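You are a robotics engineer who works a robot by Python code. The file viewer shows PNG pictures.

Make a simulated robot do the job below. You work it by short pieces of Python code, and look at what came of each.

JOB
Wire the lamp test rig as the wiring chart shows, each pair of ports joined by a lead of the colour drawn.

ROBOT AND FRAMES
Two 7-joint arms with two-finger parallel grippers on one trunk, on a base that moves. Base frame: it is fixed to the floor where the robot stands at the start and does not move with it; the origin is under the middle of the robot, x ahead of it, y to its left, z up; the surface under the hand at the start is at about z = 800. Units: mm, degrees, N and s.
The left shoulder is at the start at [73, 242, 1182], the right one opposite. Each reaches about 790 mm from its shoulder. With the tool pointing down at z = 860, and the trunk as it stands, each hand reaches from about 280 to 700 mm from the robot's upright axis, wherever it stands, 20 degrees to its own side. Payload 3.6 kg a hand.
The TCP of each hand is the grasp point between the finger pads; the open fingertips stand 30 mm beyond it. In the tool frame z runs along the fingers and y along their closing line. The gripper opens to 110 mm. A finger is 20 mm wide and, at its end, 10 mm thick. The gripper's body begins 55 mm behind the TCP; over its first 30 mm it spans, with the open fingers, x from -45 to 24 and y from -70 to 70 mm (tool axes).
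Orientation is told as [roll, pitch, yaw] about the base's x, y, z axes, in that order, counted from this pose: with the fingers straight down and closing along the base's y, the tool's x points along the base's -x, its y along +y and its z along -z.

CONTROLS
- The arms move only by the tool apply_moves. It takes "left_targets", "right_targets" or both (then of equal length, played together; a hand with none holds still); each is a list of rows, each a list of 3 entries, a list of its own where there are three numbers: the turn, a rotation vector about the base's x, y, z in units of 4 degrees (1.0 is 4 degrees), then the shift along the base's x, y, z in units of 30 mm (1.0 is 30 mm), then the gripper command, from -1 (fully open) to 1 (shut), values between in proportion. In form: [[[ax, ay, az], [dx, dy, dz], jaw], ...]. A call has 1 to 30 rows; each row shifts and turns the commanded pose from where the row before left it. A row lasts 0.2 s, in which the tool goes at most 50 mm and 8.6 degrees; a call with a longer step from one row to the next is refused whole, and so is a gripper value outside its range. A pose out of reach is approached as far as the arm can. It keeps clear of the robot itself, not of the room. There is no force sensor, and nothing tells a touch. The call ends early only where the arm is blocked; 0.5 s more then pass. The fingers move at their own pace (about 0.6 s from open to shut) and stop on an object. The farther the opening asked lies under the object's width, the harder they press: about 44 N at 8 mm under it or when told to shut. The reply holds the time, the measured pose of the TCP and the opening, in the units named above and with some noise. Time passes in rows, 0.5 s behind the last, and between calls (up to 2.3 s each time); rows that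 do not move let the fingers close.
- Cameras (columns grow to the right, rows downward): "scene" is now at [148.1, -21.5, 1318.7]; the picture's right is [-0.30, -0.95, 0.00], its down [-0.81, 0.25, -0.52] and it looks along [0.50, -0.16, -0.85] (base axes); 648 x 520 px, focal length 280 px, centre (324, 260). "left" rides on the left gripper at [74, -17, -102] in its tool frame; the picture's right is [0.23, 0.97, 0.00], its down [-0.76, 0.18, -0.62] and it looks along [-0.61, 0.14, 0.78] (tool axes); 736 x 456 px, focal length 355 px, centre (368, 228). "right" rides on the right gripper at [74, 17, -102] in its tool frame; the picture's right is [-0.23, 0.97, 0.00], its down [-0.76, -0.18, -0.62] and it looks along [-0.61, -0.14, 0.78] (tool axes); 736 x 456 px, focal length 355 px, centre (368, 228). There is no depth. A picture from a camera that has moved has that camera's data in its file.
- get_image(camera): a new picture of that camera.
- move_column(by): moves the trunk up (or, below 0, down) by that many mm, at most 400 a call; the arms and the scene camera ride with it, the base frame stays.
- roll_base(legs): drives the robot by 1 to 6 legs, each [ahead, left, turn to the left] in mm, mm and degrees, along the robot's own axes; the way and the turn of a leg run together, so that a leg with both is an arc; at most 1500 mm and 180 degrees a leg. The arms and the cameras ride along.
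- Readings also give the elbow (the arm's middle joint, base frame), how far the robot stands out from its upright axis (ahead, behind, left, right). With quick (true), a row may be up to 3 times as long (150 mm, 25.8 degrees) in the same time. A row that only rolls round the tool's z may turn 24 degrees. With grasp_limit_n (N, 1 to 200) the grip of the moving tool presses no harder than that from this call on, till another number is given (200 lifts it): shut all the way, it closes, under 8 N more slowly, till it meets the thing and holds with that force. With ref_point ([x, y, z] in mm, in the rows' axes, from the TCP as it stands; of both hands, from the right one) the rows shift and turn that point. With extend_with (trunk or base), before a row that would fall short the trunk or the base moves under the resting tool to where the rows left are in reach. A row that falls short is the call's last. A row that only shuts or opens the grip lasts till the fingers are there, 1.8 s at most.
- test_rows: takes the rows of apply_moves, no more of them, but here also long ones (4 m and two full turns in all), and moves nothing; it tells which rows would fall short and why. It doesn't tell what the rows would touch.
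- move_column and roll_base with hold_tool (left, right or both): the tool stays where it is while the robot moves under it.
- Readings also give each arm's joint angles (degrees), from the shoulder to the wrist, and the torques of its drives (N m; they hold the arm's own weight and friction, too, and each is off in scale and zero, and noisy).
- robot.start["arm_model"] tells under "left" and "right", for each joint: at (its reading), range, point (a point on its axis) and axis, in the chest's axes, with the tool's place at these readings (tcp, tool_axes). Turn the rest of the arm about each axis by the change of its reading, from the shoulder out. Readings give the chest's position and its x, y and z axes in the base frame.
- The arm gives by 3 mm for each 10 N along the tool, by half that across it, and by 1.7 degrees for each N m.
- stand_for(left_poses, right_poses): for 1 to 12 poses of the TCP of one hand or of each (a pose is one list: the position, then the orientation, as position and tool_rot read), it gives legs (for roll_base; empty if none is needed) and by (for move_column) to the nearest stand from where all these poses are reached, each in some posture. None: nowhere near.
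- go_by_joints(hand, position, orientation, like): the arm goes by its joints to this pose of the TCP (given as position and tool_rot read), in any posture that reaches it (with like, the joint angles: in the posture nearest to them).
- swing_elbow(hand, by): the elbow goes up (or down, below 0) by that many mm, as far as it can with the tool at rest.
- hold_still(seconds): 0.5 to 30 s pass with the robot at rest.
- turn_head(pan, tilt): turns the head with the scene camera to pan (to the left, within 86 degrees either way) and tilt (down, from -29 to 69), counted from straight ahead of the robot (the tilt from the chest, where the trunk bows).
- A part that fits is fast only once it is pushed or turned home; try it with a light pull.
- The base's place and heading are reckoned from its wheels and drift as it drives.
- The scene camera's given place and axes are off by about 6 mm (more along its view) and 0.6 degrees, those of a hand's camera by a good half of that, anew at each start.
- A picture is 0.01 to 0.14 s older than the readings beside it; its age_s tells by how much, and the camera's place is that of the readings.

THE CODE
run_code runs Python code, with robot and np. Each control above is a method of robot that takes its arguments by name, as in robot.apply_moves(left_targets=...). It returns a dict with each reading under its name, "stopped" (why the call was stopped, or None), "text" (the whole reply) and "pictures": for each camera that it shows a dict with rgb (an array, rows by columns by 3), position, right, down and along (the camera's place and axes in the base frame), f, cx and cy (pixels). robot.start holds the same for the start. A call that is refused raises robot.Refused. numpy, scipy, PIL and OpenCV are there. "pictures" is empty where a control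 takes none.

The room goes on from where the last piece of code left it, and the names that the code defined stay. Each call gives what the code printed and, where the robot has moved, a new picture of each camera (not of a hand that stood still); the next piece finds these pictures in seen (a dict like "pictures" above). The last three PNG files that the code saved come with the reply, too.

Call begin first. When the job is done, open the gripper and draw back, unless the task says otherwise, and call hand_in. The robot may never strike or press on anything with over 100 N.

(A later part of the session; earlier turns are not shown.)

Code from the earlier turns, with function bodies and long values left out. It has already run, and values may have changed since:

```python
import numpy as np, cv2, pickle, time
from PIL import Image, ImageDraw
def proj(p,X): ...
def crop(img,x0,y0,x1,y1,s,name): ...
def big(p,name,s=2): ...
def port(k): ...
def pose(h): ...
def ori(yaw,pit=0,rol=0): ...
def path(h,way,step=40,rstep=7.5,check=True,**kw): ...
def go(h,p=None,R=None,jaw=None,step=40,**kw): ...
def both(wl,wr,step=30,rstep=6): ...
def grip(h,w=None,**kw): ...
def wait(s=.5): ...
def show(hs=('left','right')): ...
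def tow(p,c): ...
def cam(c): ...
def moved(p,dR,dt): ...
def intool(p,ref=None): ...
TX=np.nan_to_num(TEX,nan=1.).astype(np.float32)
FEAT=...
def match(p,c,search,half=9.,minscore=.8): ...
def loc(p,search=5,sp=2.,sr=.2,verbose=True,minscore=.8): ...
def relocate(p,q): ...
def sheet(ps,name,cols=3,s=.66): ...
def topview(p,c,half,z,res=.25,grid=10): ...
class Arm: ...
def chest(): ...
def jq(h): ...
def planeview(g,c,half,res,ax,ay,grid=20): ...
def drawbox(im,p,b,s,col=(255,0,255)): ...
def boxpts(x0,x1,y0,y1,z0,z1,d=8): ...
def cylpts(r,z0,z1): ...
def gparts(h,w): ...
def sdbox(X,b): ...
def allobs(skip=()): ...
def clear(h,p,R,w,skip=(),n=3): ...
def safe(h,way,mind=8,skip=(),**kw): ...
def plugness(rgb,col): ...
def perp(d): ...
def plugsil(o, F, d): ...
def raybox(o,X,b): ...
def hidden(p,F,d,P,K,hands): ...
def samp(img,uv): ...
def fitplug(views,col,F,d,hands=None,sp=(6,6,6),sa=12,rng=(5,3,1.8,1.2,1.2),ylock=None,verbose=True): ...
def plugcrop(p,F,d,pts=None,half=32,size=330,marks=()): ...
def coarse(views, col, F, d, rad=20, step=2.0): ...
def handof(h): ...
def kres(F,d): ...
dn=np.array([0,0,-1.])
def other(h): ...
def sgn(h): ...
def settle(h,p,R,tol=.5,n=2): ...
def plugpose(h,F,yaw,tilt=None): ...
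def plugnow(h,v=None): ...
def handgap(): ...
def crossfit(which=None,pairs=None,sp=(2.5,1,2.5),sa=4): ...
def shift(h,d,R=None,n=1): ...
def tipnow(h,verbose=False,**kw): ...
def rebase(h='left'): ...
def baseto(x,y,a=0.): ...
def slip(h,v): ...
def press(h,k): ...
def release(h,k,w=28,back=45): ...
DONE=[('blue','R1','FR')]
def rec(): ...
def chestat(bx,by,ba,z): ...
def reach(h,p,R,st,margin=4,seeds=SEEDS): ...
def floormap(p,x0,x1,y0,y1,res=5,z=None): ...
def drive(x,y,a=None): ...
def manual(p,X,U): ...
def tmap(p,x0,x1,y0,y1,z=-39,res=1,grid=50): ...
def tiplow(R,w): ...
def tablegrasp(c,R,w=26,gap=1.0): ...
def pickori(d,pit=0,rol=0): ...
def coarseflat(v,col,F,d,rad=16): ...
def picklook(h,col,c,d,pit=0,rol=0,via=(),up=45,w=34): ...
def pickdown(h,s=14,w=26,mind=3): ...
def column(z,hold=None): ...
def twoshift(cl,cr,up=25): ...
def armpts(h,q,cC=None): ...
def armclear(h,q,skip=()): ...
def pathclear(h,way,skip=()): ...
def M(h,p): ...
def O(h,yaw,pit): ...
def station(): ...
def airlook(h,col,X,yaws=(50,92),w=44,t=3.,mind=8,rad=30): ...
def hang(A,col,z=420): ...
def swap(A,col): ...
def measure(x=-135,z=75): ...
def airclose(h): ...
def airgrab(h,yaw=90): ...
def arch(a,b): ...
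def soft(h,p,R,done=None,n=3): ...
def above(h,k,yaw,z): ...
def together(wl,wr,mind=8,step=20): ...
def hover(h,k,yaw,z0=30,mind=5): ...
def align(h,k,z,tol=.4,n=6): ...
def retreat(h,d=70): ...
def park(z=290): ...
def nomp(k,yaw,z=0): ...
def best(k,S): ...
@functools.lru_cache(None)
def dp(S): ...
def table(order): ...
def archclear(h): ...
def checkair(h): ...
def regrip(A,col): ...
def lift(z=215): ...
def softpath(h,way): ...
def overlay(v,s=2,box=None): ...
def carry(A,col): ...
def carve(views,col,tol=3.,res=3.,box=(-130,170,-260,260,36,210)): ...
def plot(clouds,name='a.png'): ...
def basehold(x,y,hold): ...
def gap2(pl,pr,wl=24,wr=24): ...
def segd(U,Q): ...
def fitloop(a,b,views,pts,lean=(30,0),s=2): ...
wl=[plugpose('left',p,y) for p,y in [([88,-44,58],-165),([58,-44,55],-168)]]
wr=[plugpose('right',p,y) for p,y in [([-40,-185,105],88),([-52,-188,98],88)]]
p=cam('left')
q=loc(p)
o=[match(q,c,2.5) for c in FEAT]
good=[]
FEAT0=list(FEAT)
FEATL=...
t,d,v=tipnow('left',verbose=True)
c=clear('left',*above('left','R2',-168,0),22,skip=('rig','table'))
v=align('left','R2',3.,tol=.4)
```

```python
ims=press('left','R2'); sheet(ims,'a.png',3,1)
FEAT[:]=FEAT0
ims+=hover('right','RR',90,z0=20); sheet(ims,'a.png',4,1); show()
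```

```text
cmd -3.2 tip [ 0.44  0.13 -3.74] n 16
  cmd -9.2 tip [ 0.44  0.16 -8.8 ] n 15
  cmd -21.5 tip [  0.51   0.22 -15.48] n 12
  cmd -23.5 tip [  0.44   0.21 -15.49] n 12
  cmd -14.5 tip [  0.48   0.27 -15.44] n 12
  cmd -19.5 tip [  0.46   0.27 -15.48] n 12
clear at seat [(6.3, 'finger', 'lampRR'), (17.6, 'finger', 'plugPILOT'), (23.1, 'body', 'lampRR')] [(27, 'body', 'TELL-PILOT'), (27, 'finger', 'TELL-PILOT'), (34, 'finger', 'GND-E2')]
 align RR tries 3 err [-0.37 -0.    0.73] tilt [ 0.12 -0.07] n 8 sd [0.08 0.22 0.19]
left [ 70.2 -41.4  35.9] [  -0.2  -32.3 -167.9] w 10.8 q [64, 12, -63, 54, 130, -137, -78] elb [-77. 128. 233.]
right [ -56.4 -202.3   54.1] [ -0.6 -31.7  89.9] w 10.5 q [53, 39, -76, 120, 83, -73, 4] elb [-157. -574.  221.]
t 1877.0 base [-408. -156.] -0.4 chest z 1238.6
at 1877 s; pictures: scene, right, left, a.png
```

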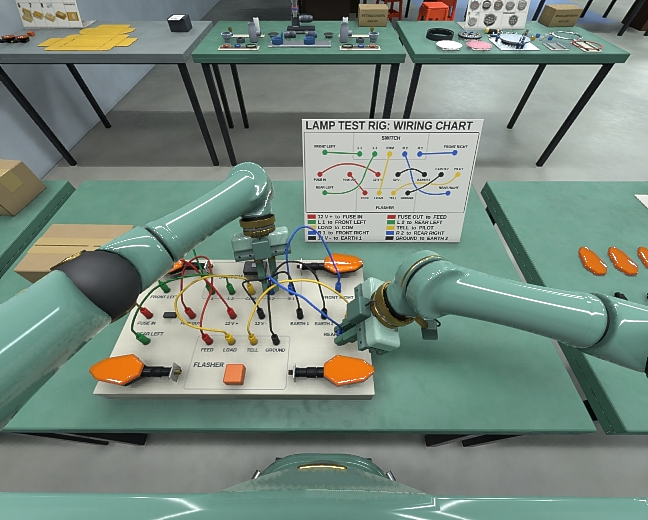

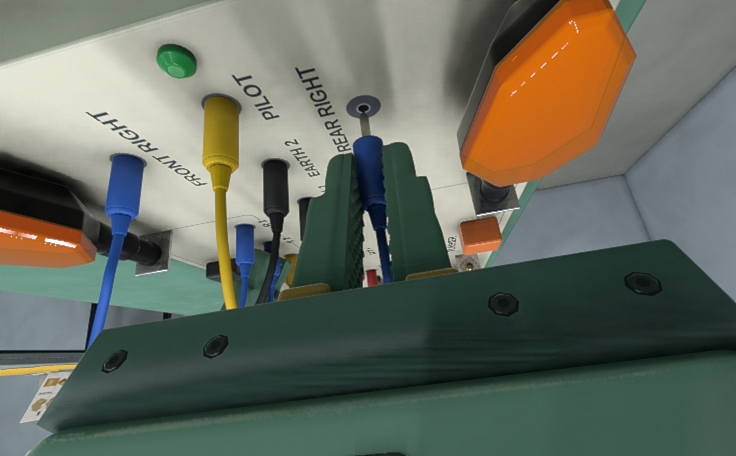

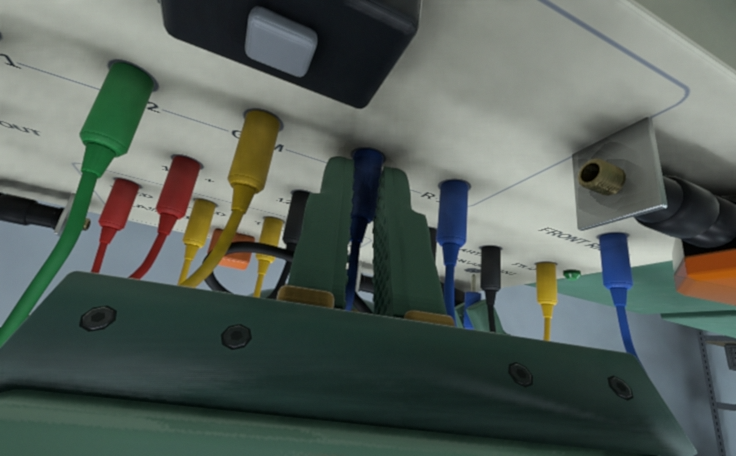

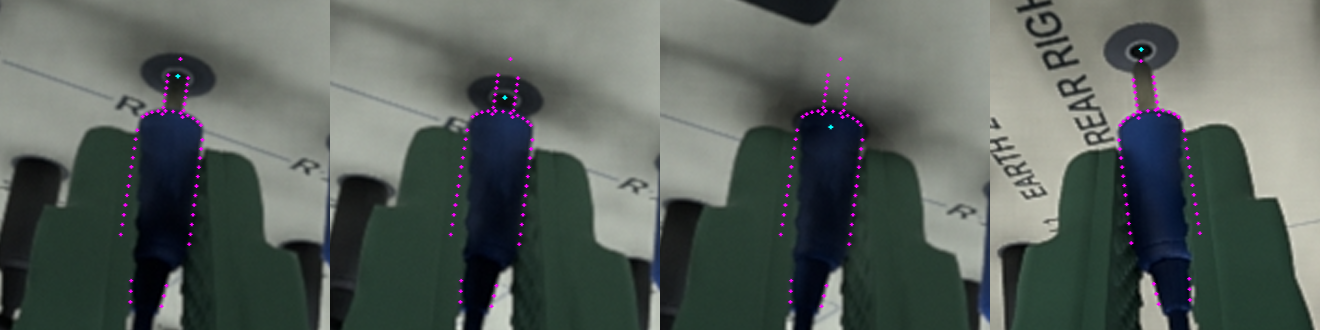

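```python
align('right','RR',2.4,tol=.5); ims=press('right','RR'); sheet(ims,'a.png',3,1)
```

```text
align RR tries 1 err [-0.37 -0.   -0.37] tilt [ 0.12 -0.08] n 8 sd [0.08 0.22 0.19]
  cmd -3.2 tip [ 0.51  0.01 -2.88] n 7
  cmd -9.2 tip [ 0.03  0.25 -8.34] n 6
  cmd -21.5 tip [  0.12   0.37 -16.3 ] n 5
  cmd -23.5 tip [  0.07   0.27 -16.2 ] n 5
  cmd -15.2 tip [  0.14   0.32 -16.28] n 5
  cmd -20.2 tip [  0.12   0.33 -16.24] n 5
at 1885 s; pictures: scene, right, a.png
```

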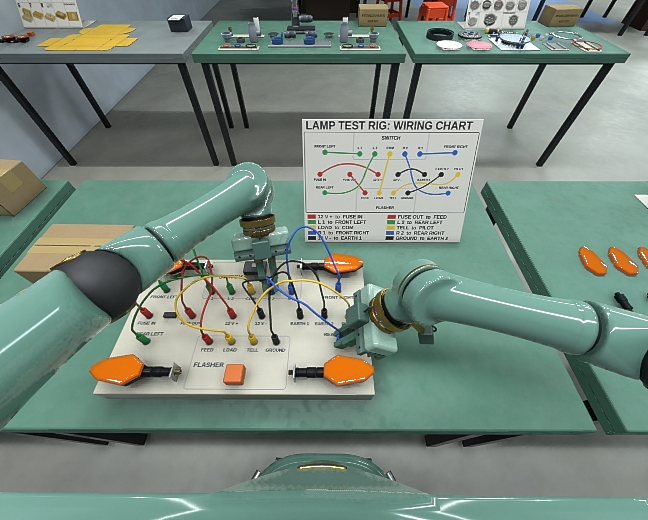

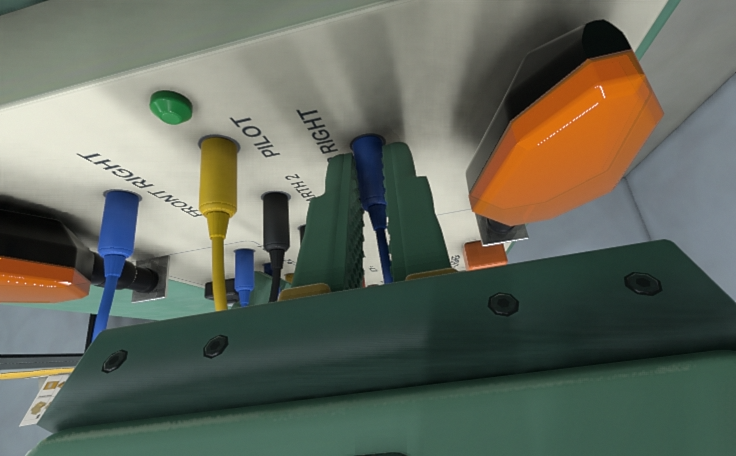

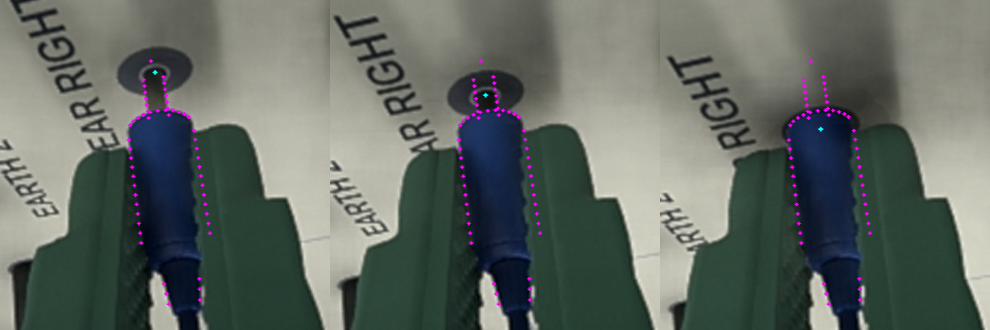

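```python
ims=release('right','RR',w=22); retreat('right',80)
FEAT[:]=FEATL
ims+=release('left','R2',w=21,back=45); FEAT[:]=FEAT0
DONE.append(('blue','R2','RR'))
sheet(ims,'a.png',2,1); show()
s=cam('scene'); crop(s['rgb'],170,170,410,400,4,'b.png')
```

```text
plug F [ -54.95 -190.03   -0.99] d [ 0.01 -0.   -1.  ] n [[24, 1, 6, 11, 0], [23, 0, 6, 11, 0]] med 0.14 sd [0.07 0.19 0.18 0.93 0.24]
plug F [ 58.07 -43.97  -1.08] d [ 0.09  0.03 -1.  ] n [[24, 0, 6, 11, 0], [23, 0, 6, 11, 0]] med 0.14 sd [0.2  0.09 0.24 0.73 2.15]
left [ 94.3 -36.8  74.2] [  -0.3  -32.2 -167.7] w 20.6 q [70, 11, -64, 48, 136, -142, -77] elb [-64. 115. 266.]
right [ -57.5 -266.7  141.5] [ -0.7 -31.7  90.5] w 21.8 q [63, 53, -72, 130, 101, -77, 3] elb [-171. -631.  283.]
t 1889.9 base [-408. -156.] -0.4 chest z 1238.2
at 1890 s; pictures: scene, right, left, a.png, b.png
```

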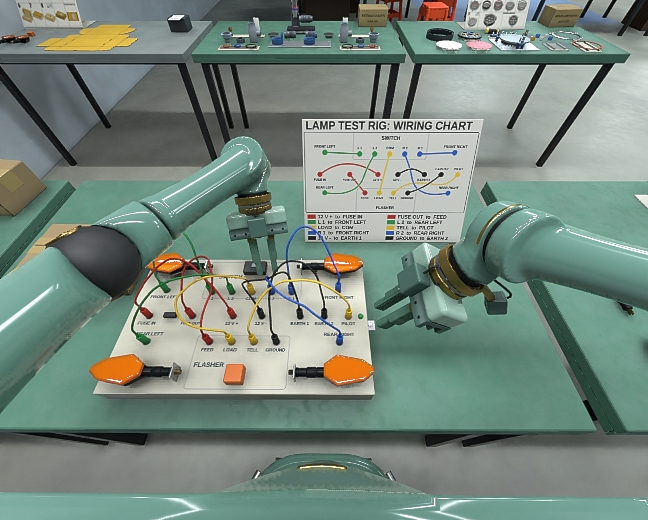

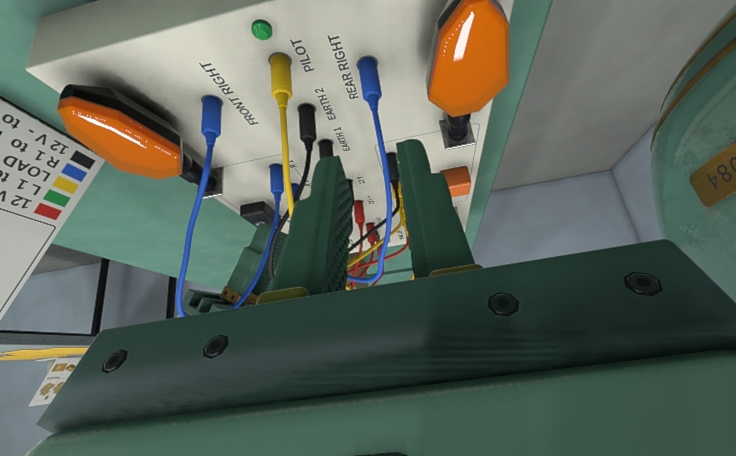

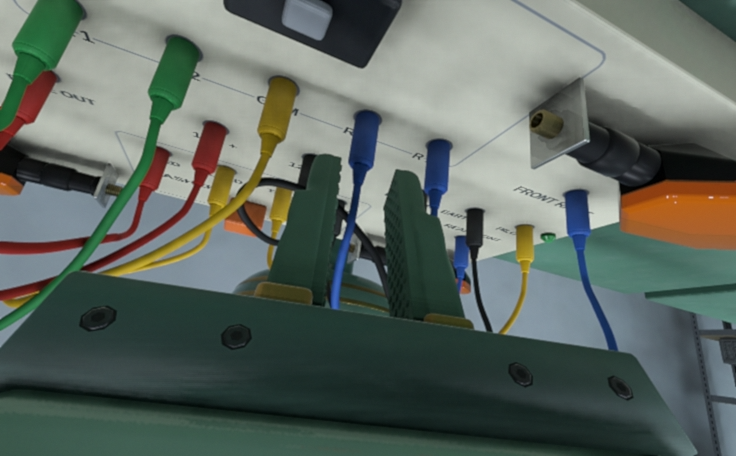

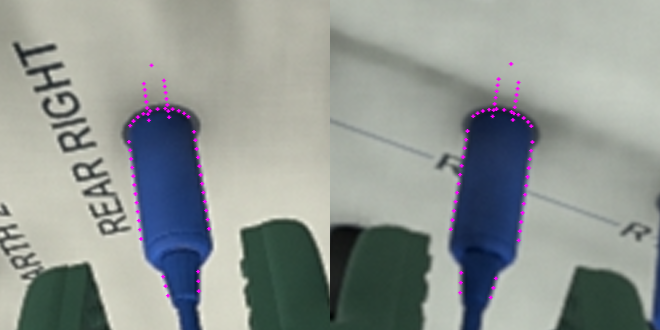

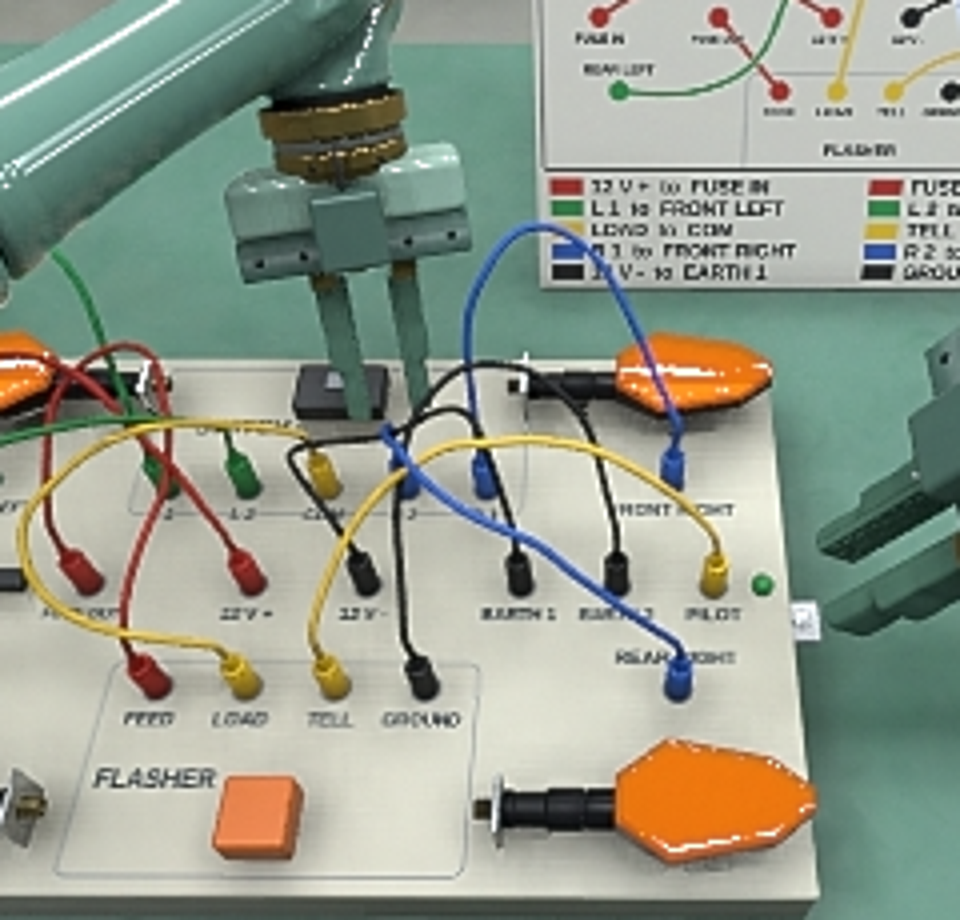

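```python
p,R=pose('left')
w=[(p+[8,2,60],R),([112,-25,190],ori(-135,-30)),([100,0,260],ori(-100,-22))]
print(pathclear('left',w),softpath('left',w))
safe('left',w,step=15)
safe('right',[([-70,-310,270],ori(80,-22))],step=25)
column(1380); 
safe('left',[([-20,110,400],ori(-70,-15))],step=25)
baseto(-560,-40); show()
```

```text
Traceback (most recent call last):
  File "code157", line 3, in <module>
    print(pathclear('left',w),softpath('left',w))
                              ~~~~~~~~^^^^^^^^^^
  File "code84", line 8, in softpath
    for t in np.linspace(0,1,9)[1:]: w=min(w,soft(h,p+(p1-p)*t,Rot.from_rotvec(rv*t).as_matrix()@R)[0])
                                                       ~~^~
TypeError: unsupported operand type(s) for -: 'list' and 'list'
at 1890 s; pictures: none, as the robot has not moved
```

```python
p,R=pose('left'); A_=lambda *x:np.array(x,float)
w=[(p+[8,2,60],R),(A_(112,-25,190),ori(-135,-30)),(A_(100,0,260),ori(-100,-22))]
print(pathclear('left',w),softpath('left',w))
safe('left',w,step=15)
safe('right',[([-70,-310,270],ori(80,-22))],step=25)
column(1380); 
safe('left',[([-20,110,400],ori(-70,-15))],step=25)
baseto(-560,-40); show()
```

```text
(27.6, 'finger', 'plugR2') (-11, 'finger', 'VM-E1')
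left [-178.2  226.9  400.8] [  0.  -15.  -69.2] w 20.6 q [87, 68, -74, 121, 132, -105, 17] elb [-389.  482.  528.]
right [-222.1 -192.7  412.1] [ -0.  -21.9  80.5] w 21.8 q [88, 57, -74, 132, 128, -95, 24] elb [-333. -529.  528.]
t 1902.0 base [-563.  -46.] 0.4 chest z 1376.7
at 1902 s; pictures: scene, right, left
```

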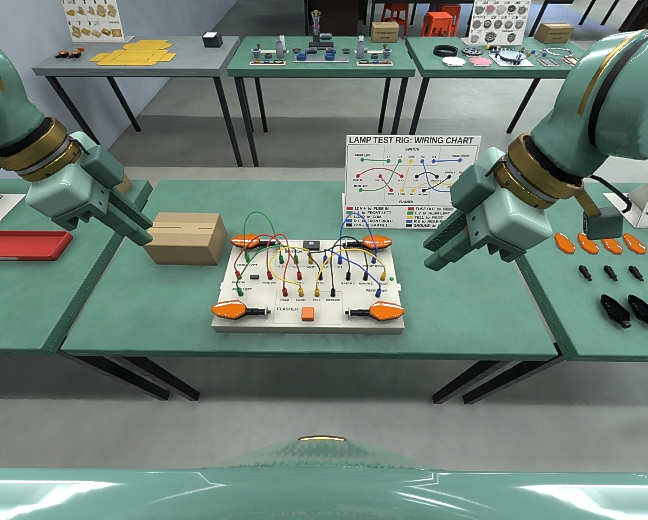

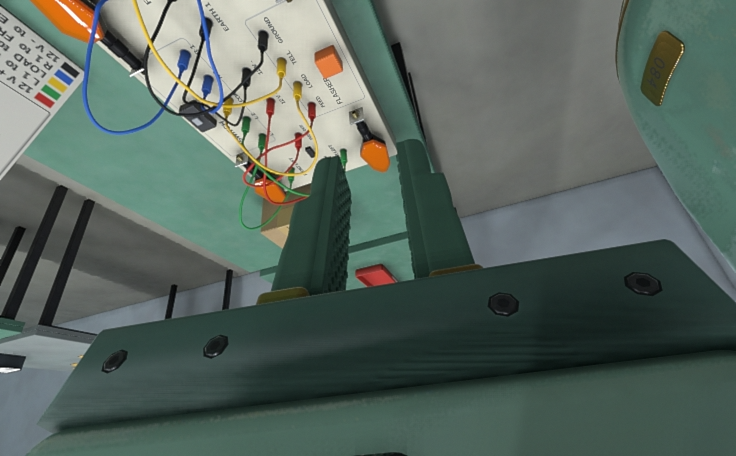

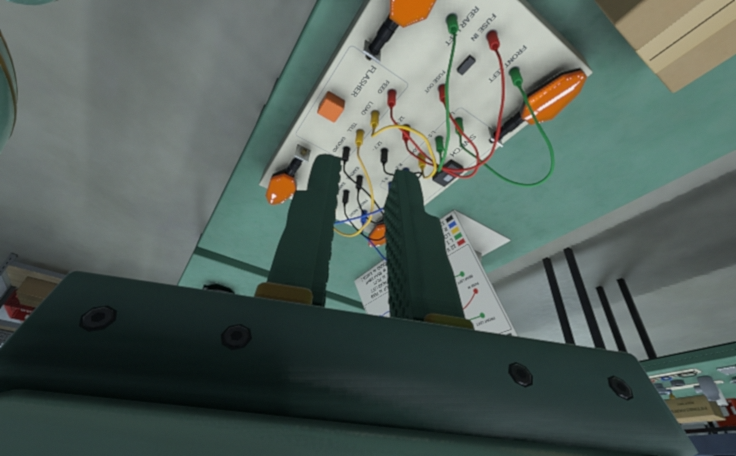

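```python
grip('left',110); grip('right',110); V=[]
safe('left',[([-170,150,190],ori(-20,-22))],step=25); wait(); rebase('left'); V.append(loc(cam('left')))
safe('left',[([-170,50,170],ori(-10,-25))],step=25); wait(); V.append(loc(cam('left')))
safe('left',[([-190,230,300],ori(-50,-20))],step=25)
safe('right',[([-170,-150,190],ori(20,-22))],step=25); wait(); V.append(loc(cam('right')))
safe('right',[([-170,-50,170],ori(10,-25))],step=25); wait(); V.append(loc(cam('right')))
safe('right',[([-20,-310,290],ori(10,-45))],step=25); wait(); ch=cam('right')
def up(v): return cv2.resize(np.ascontiguousarray(v['rgb'][::-1,::-1][130:]),None,fx=2,fy=2,interpolation=cv2.INTER_CUBIC)
Image.fromarray(np.vstack([up(V[0]),up(V[1])])).save('a.png'); Image.fromarray(np.vstack([up(V[2]),up(V[3])])).save('b.png'); Image.fromarray(up(ch)).save('c.png')
```

```text
loc left n 19 med px 0.04 d [ 3.33 -2.83 -0.22 -0.03 -0.05 -0.1 ] sd [0.32 0.19 0.3 ]
loc left n 19 med px 0.05 d [ 0.03 -0.01 -0.2  -0.03 -0.04  0.  ] sd [0.3  0.19 0.28]
loc left n 22 med px 0.05 d [-0.54  0.39  0.85  0.01  0.03  0.02] sd [0.21 0.19 0.23]
loc right n 26 med px 0.04 d [ 0.97 -0.09  1.09  0.03  0.09  0.14] sd [0.3  0.21 0.25]
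loc right n 24 med px 0.05 d [ 2.01 -0.49  0.59 -0.12  0.18  0.05] sd [0.21 0.19 0.21]
at 1920 s; pictures: scene, right, left, a.png, b.png, c.png
```

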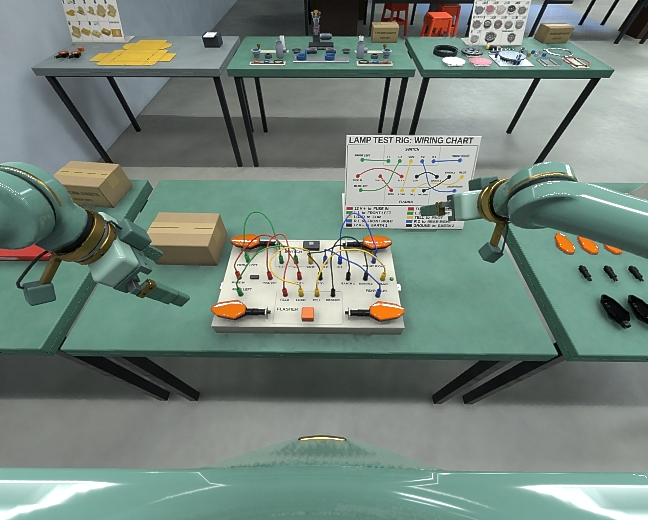

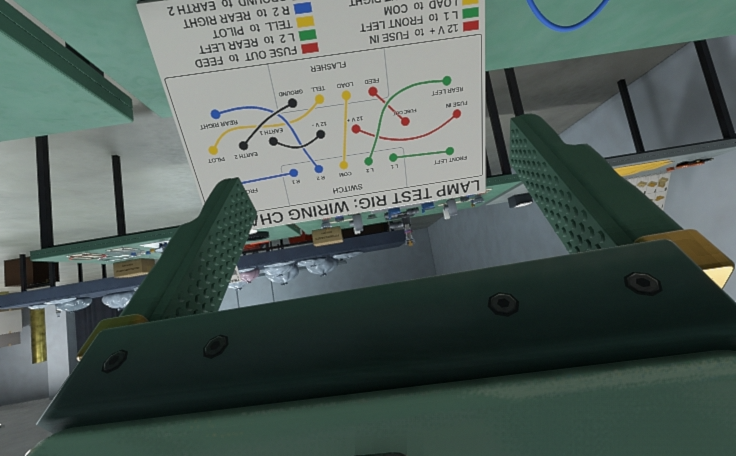

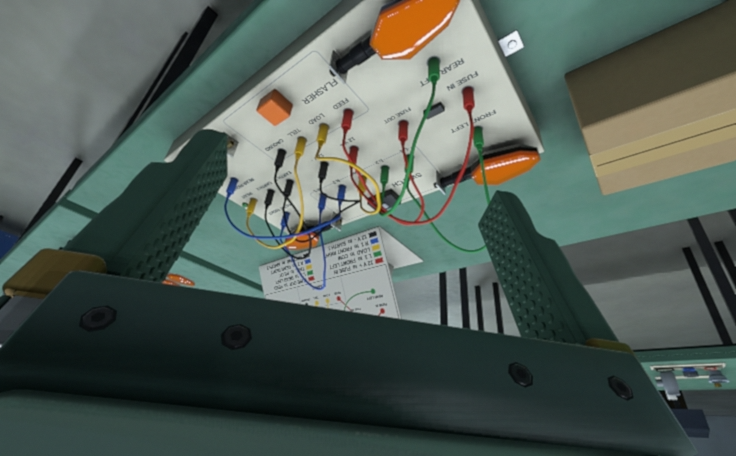

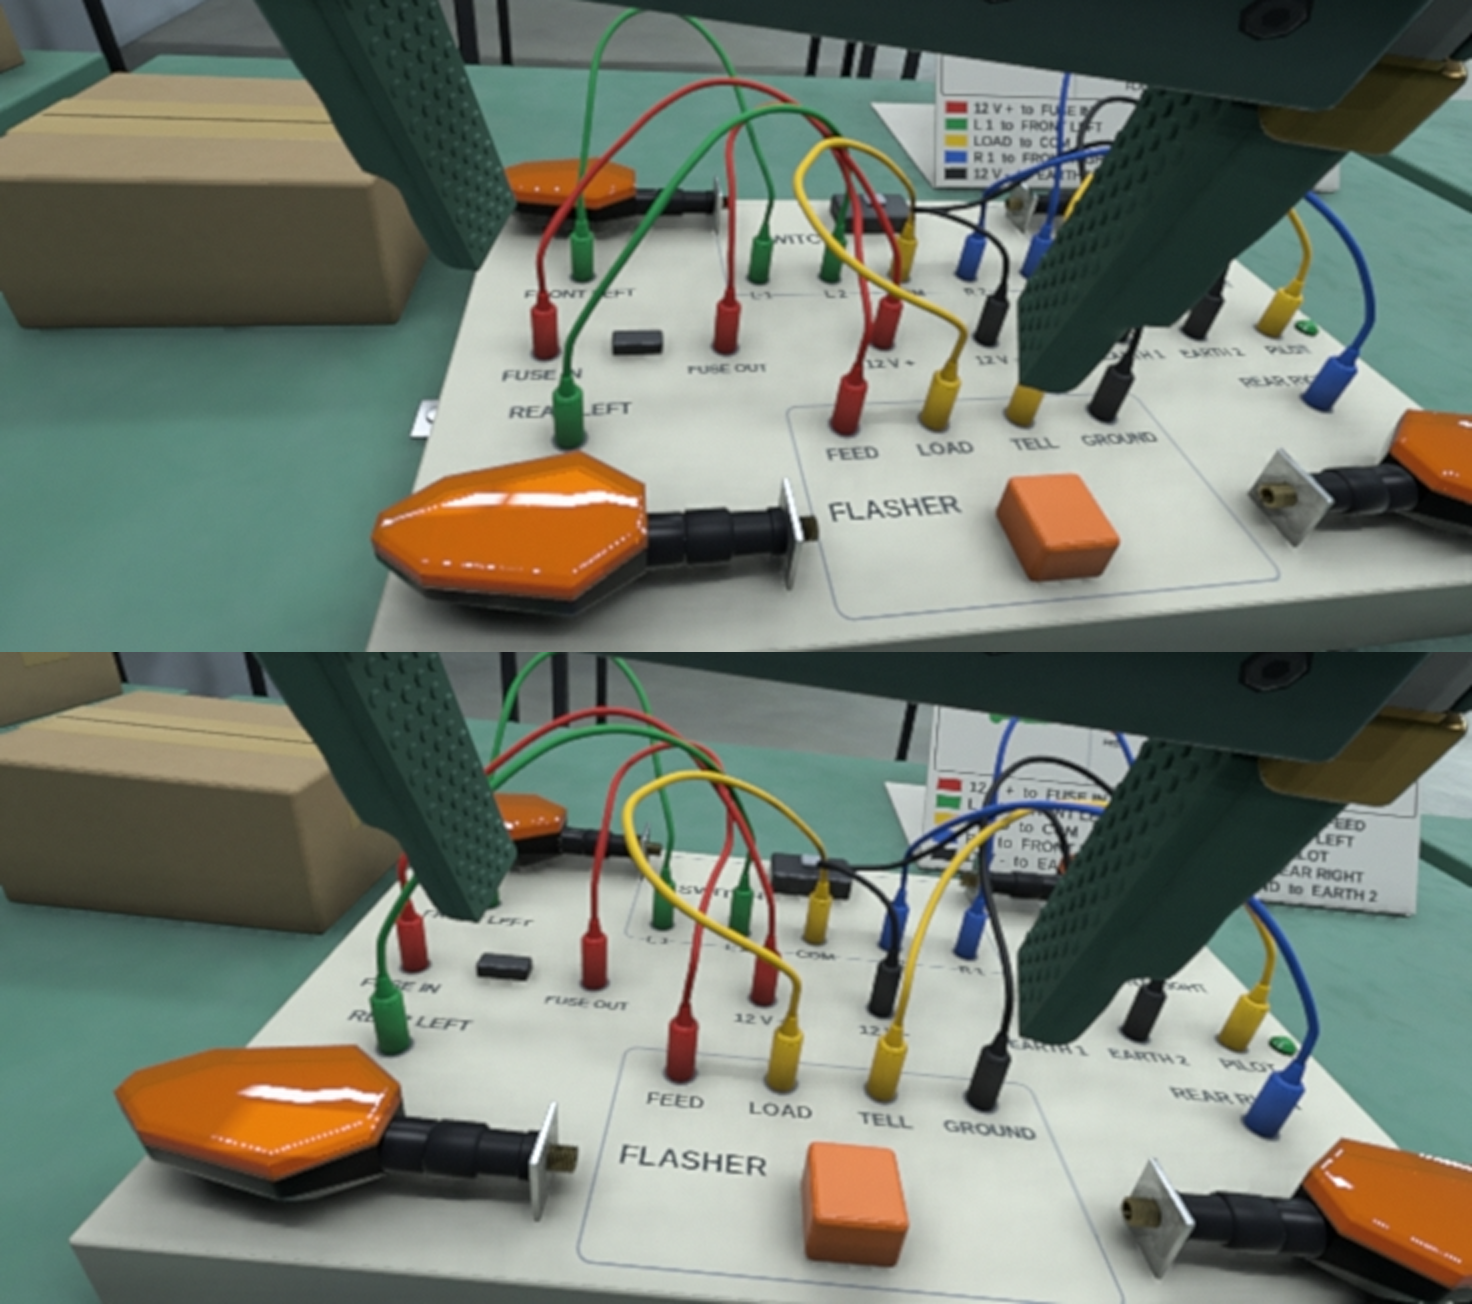

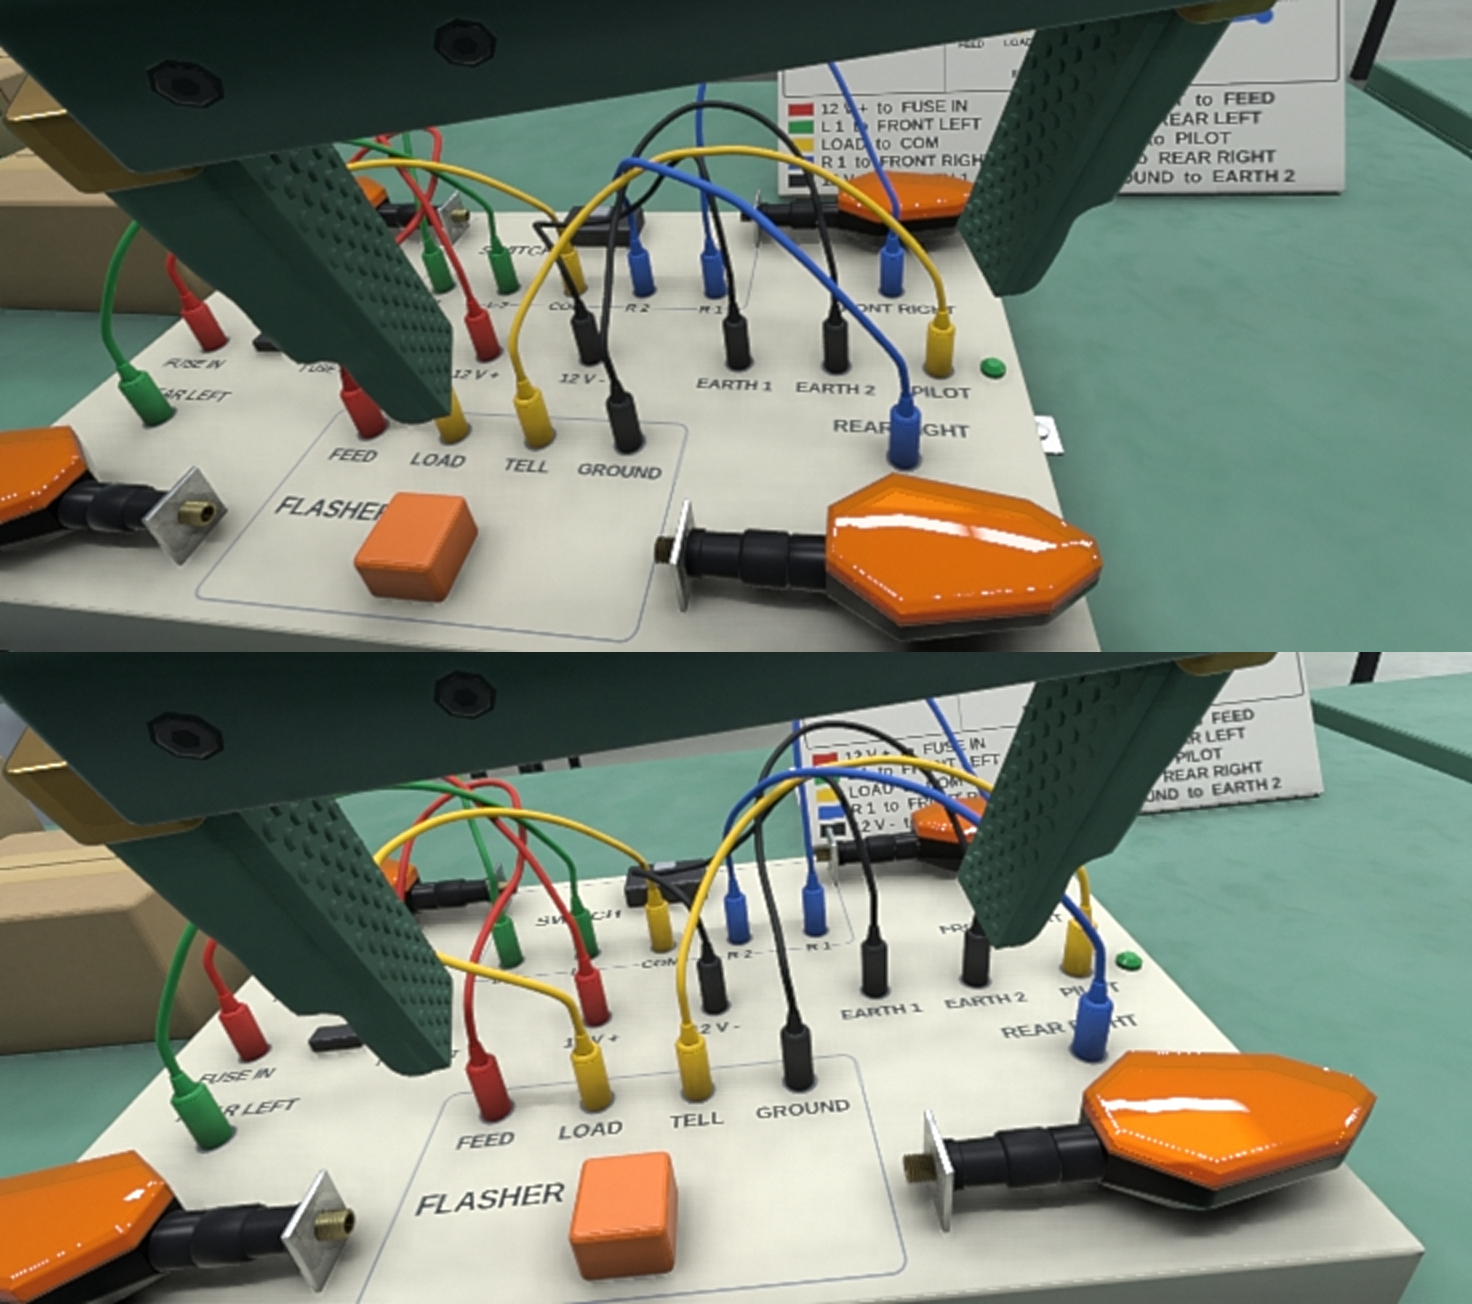

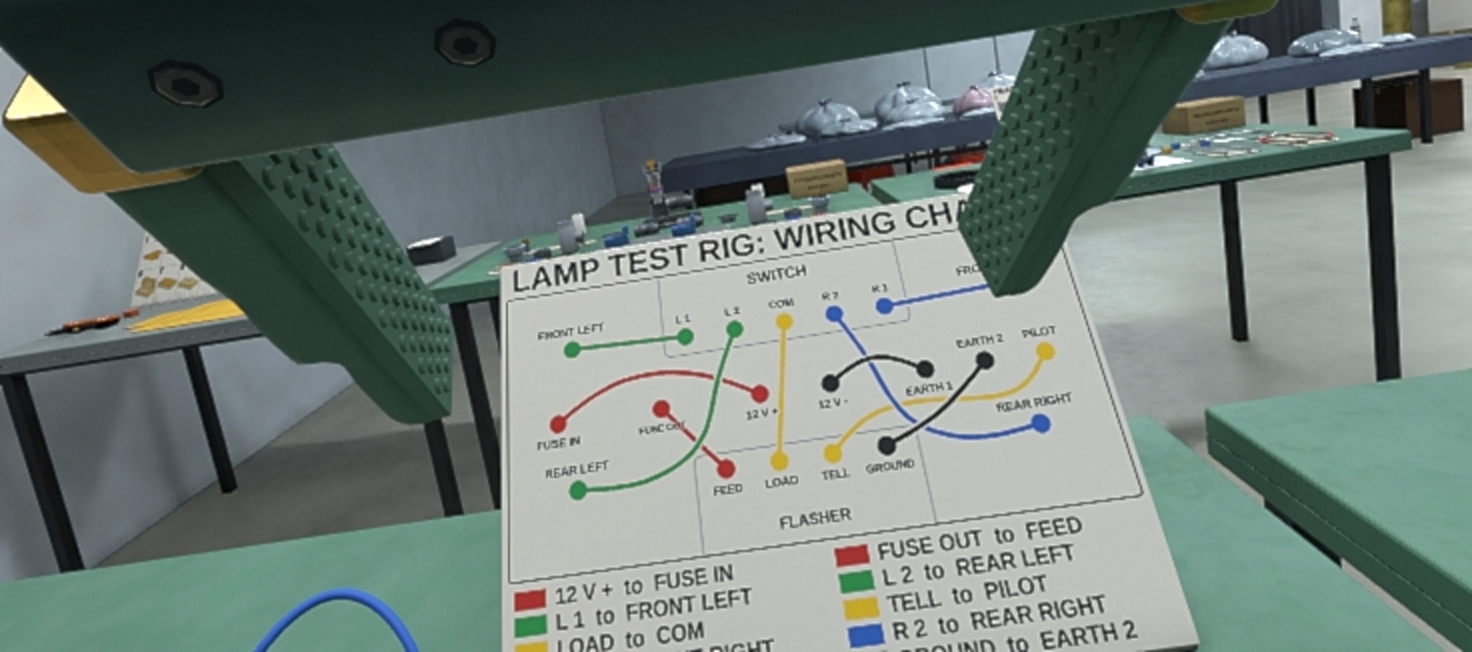

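```python
ims=[]
for col,a,b in DONE:
    for k in(a,b):
        P=port(k); vs=[];hs=[]
        for v in V:
            hh=[(v['tp'],v['tR'],110.)]; Pp,N,K=plugsil(v['position'],P,dn)
            if (~hidden(v,P,dn,Pp,K,hh))[K==3].sum()>=7: vs.append(v); hs.append(hh)
        F,d=fitplug(vs,col,P,dn,hs,sp=(.2,.2,4),sa=.3,rng=(3,2,1.5,1.2),verbose=False)
        print(col,k,'z %.1f'%F[2],'views',len(vs),'rim pts',sum(int((t[3]&(t[5]==3)).sum()) for t in fitplug.T))
        v=min(vs,key=lambda v:np.linalg.norm(v['position']-P))
        c=proj(v,P+[0,0,12]); im=cv2.getRectSubPix(v['rgb'],(56,56),(float(c[0]),float(c[1])))[::-1,::-1]
        im=cv2.resize(np.ascontiguousarray(im),(280,280),interpolation=cv2.INTER_CUBIC); cv2.putText(im,k,(5,25),0,.9,(255,0,255),2); ims.append(im)
Image.fromarray(np.vstack([np.hstack(ims[i:i+5]) for i in range(0,20,5)])).save('a.png')
safe('right',[([-230,-290,330],ori(50,-15))],step=25); safe('left',[([-230,210,330],ori(-50,-15))],step=25)
baseto(-700,-40); wait(3); show()
Image.fromarray(robot.start['pictures']['scene']['rgb']).save('b.png')
```

```text
blue R1 z -0.5 views 3 rim pts 33
blue FR z -0.5 views 1 rim pts 11
green L1 z -0.4 views 3 rim pts 33
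green FL z -0.3 views 1 rim pts 11
red FOUT z -0.5 views 2 rim pts 22
red FEED z -0.7 views 4 rim pts 44
red FIN z -0.4 views 4 rim pts 44
red VP z -0.5 views 4 rim pts 44
green RL z -0.6 views 4 rim pts 44
green L2 z -0.3 views 4 rim pts 29
yellow COM z -0.8 views 4 rim pts 35
yellow LOAD z -1.0 views 4 rim pts 44
black VM z -0.2 views 4 rim pts 42
black E1 z -0.5 views 2 rim pts 22
black GND z -0.4 views 4 rim pts 44
black E2 z -0.4 views 4 rim pts 42
yellow TELL z -1.0 views 4 rim pts 44
yellow PILOT z -0.5 views 4 rim pts 44
blue R2 z -0.4 views 4 rim pts 40
blue RR z -0.3 views 4 rim pts 43
left [-372.5  217.2  329.8] [  0.2 -14.9 -49.9] w 109.5 q [76, 74, -77, 138, 109, -92, 41] elb [-561.  496.  509.]
right [-367.4 -283.3  328.9] [  0.  -14.8  50.1] w 110.1 q [82, 73, -84, 137, 108, -90, 41] elb [-549. -569.  516.]
t 1928.2 base [-696.  -42.] 0.3 chest z 1377.9
at 1928 s; pictures: scene, right, left, a.png, b.png
```

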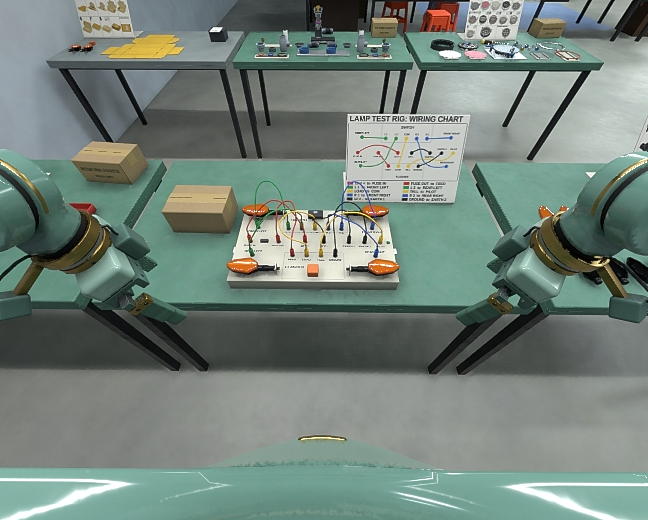

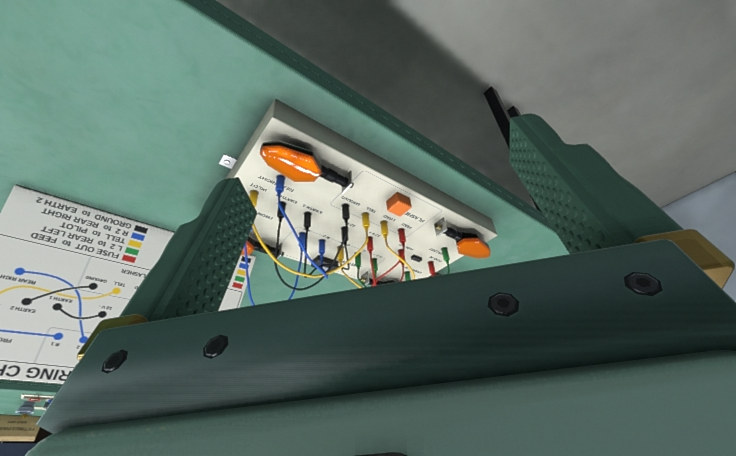

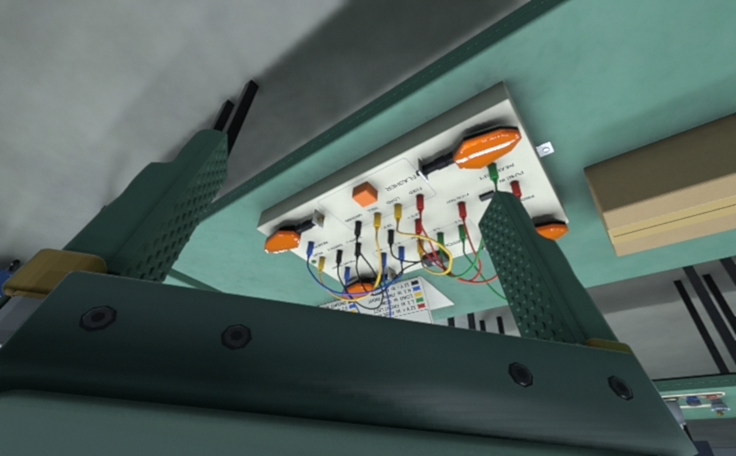

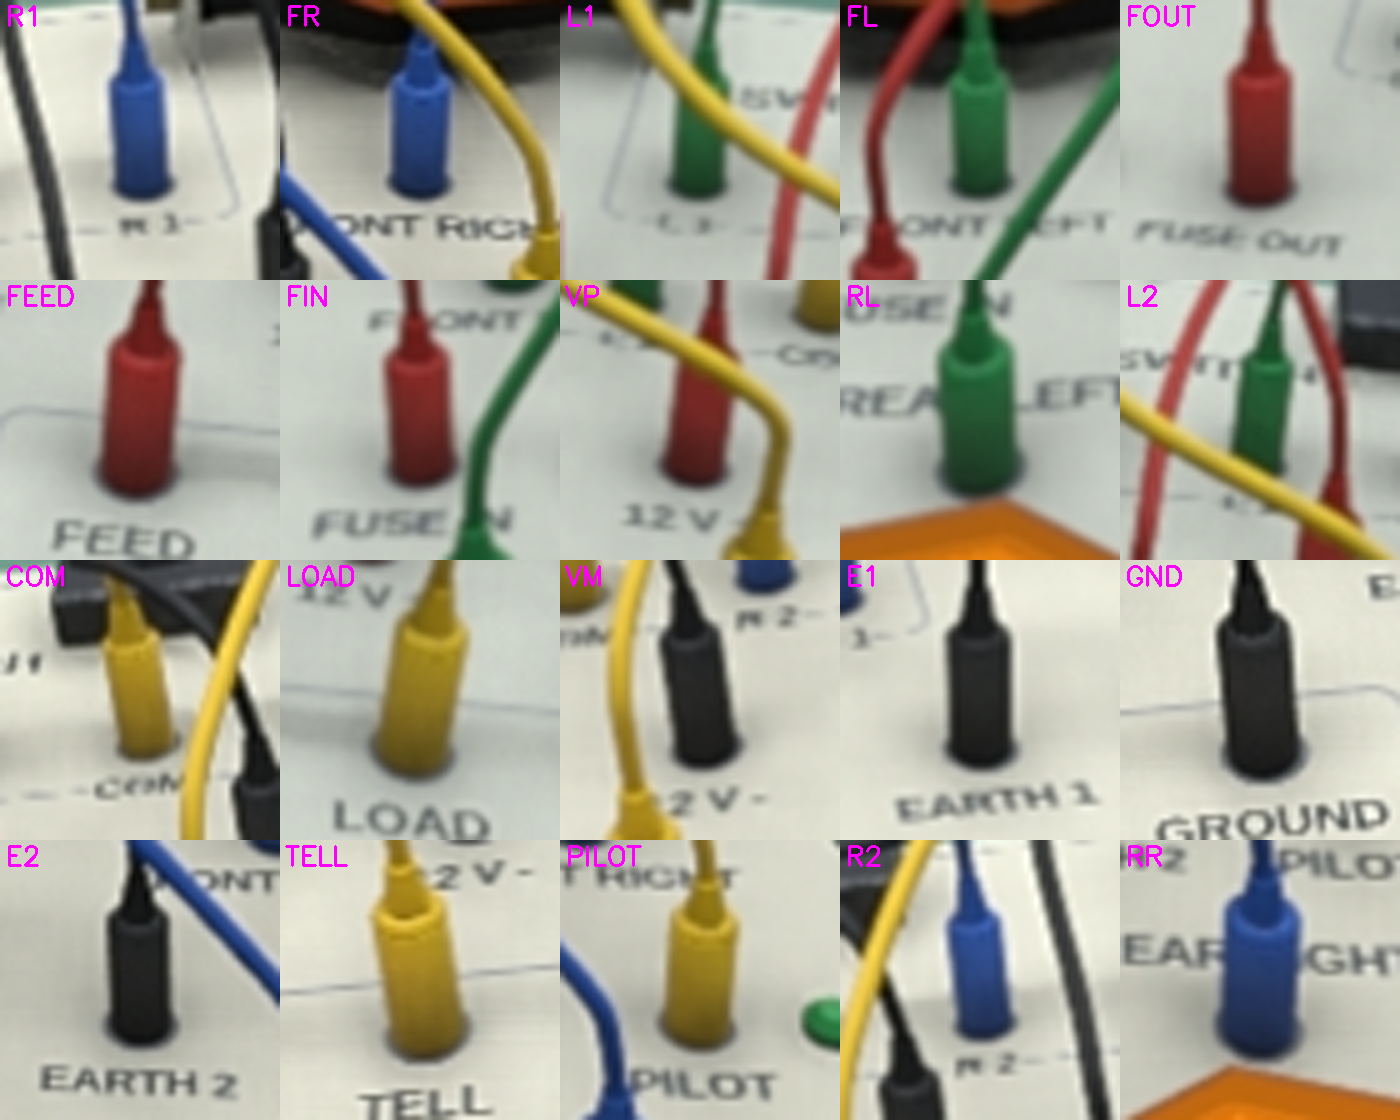

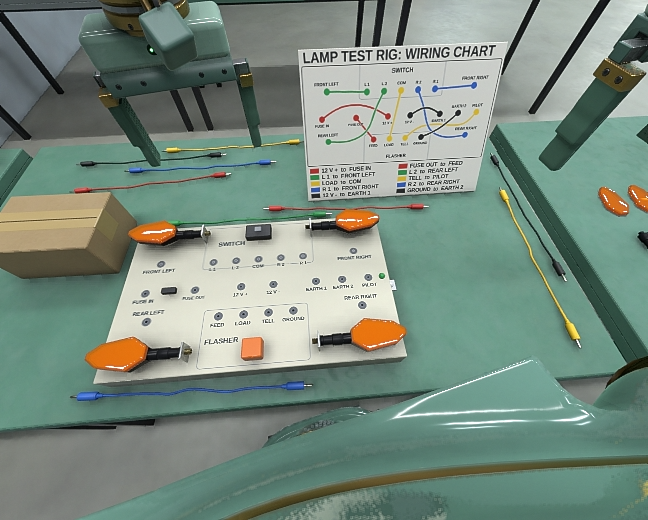

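Request:
hand_in()

```text
Handed in.
```

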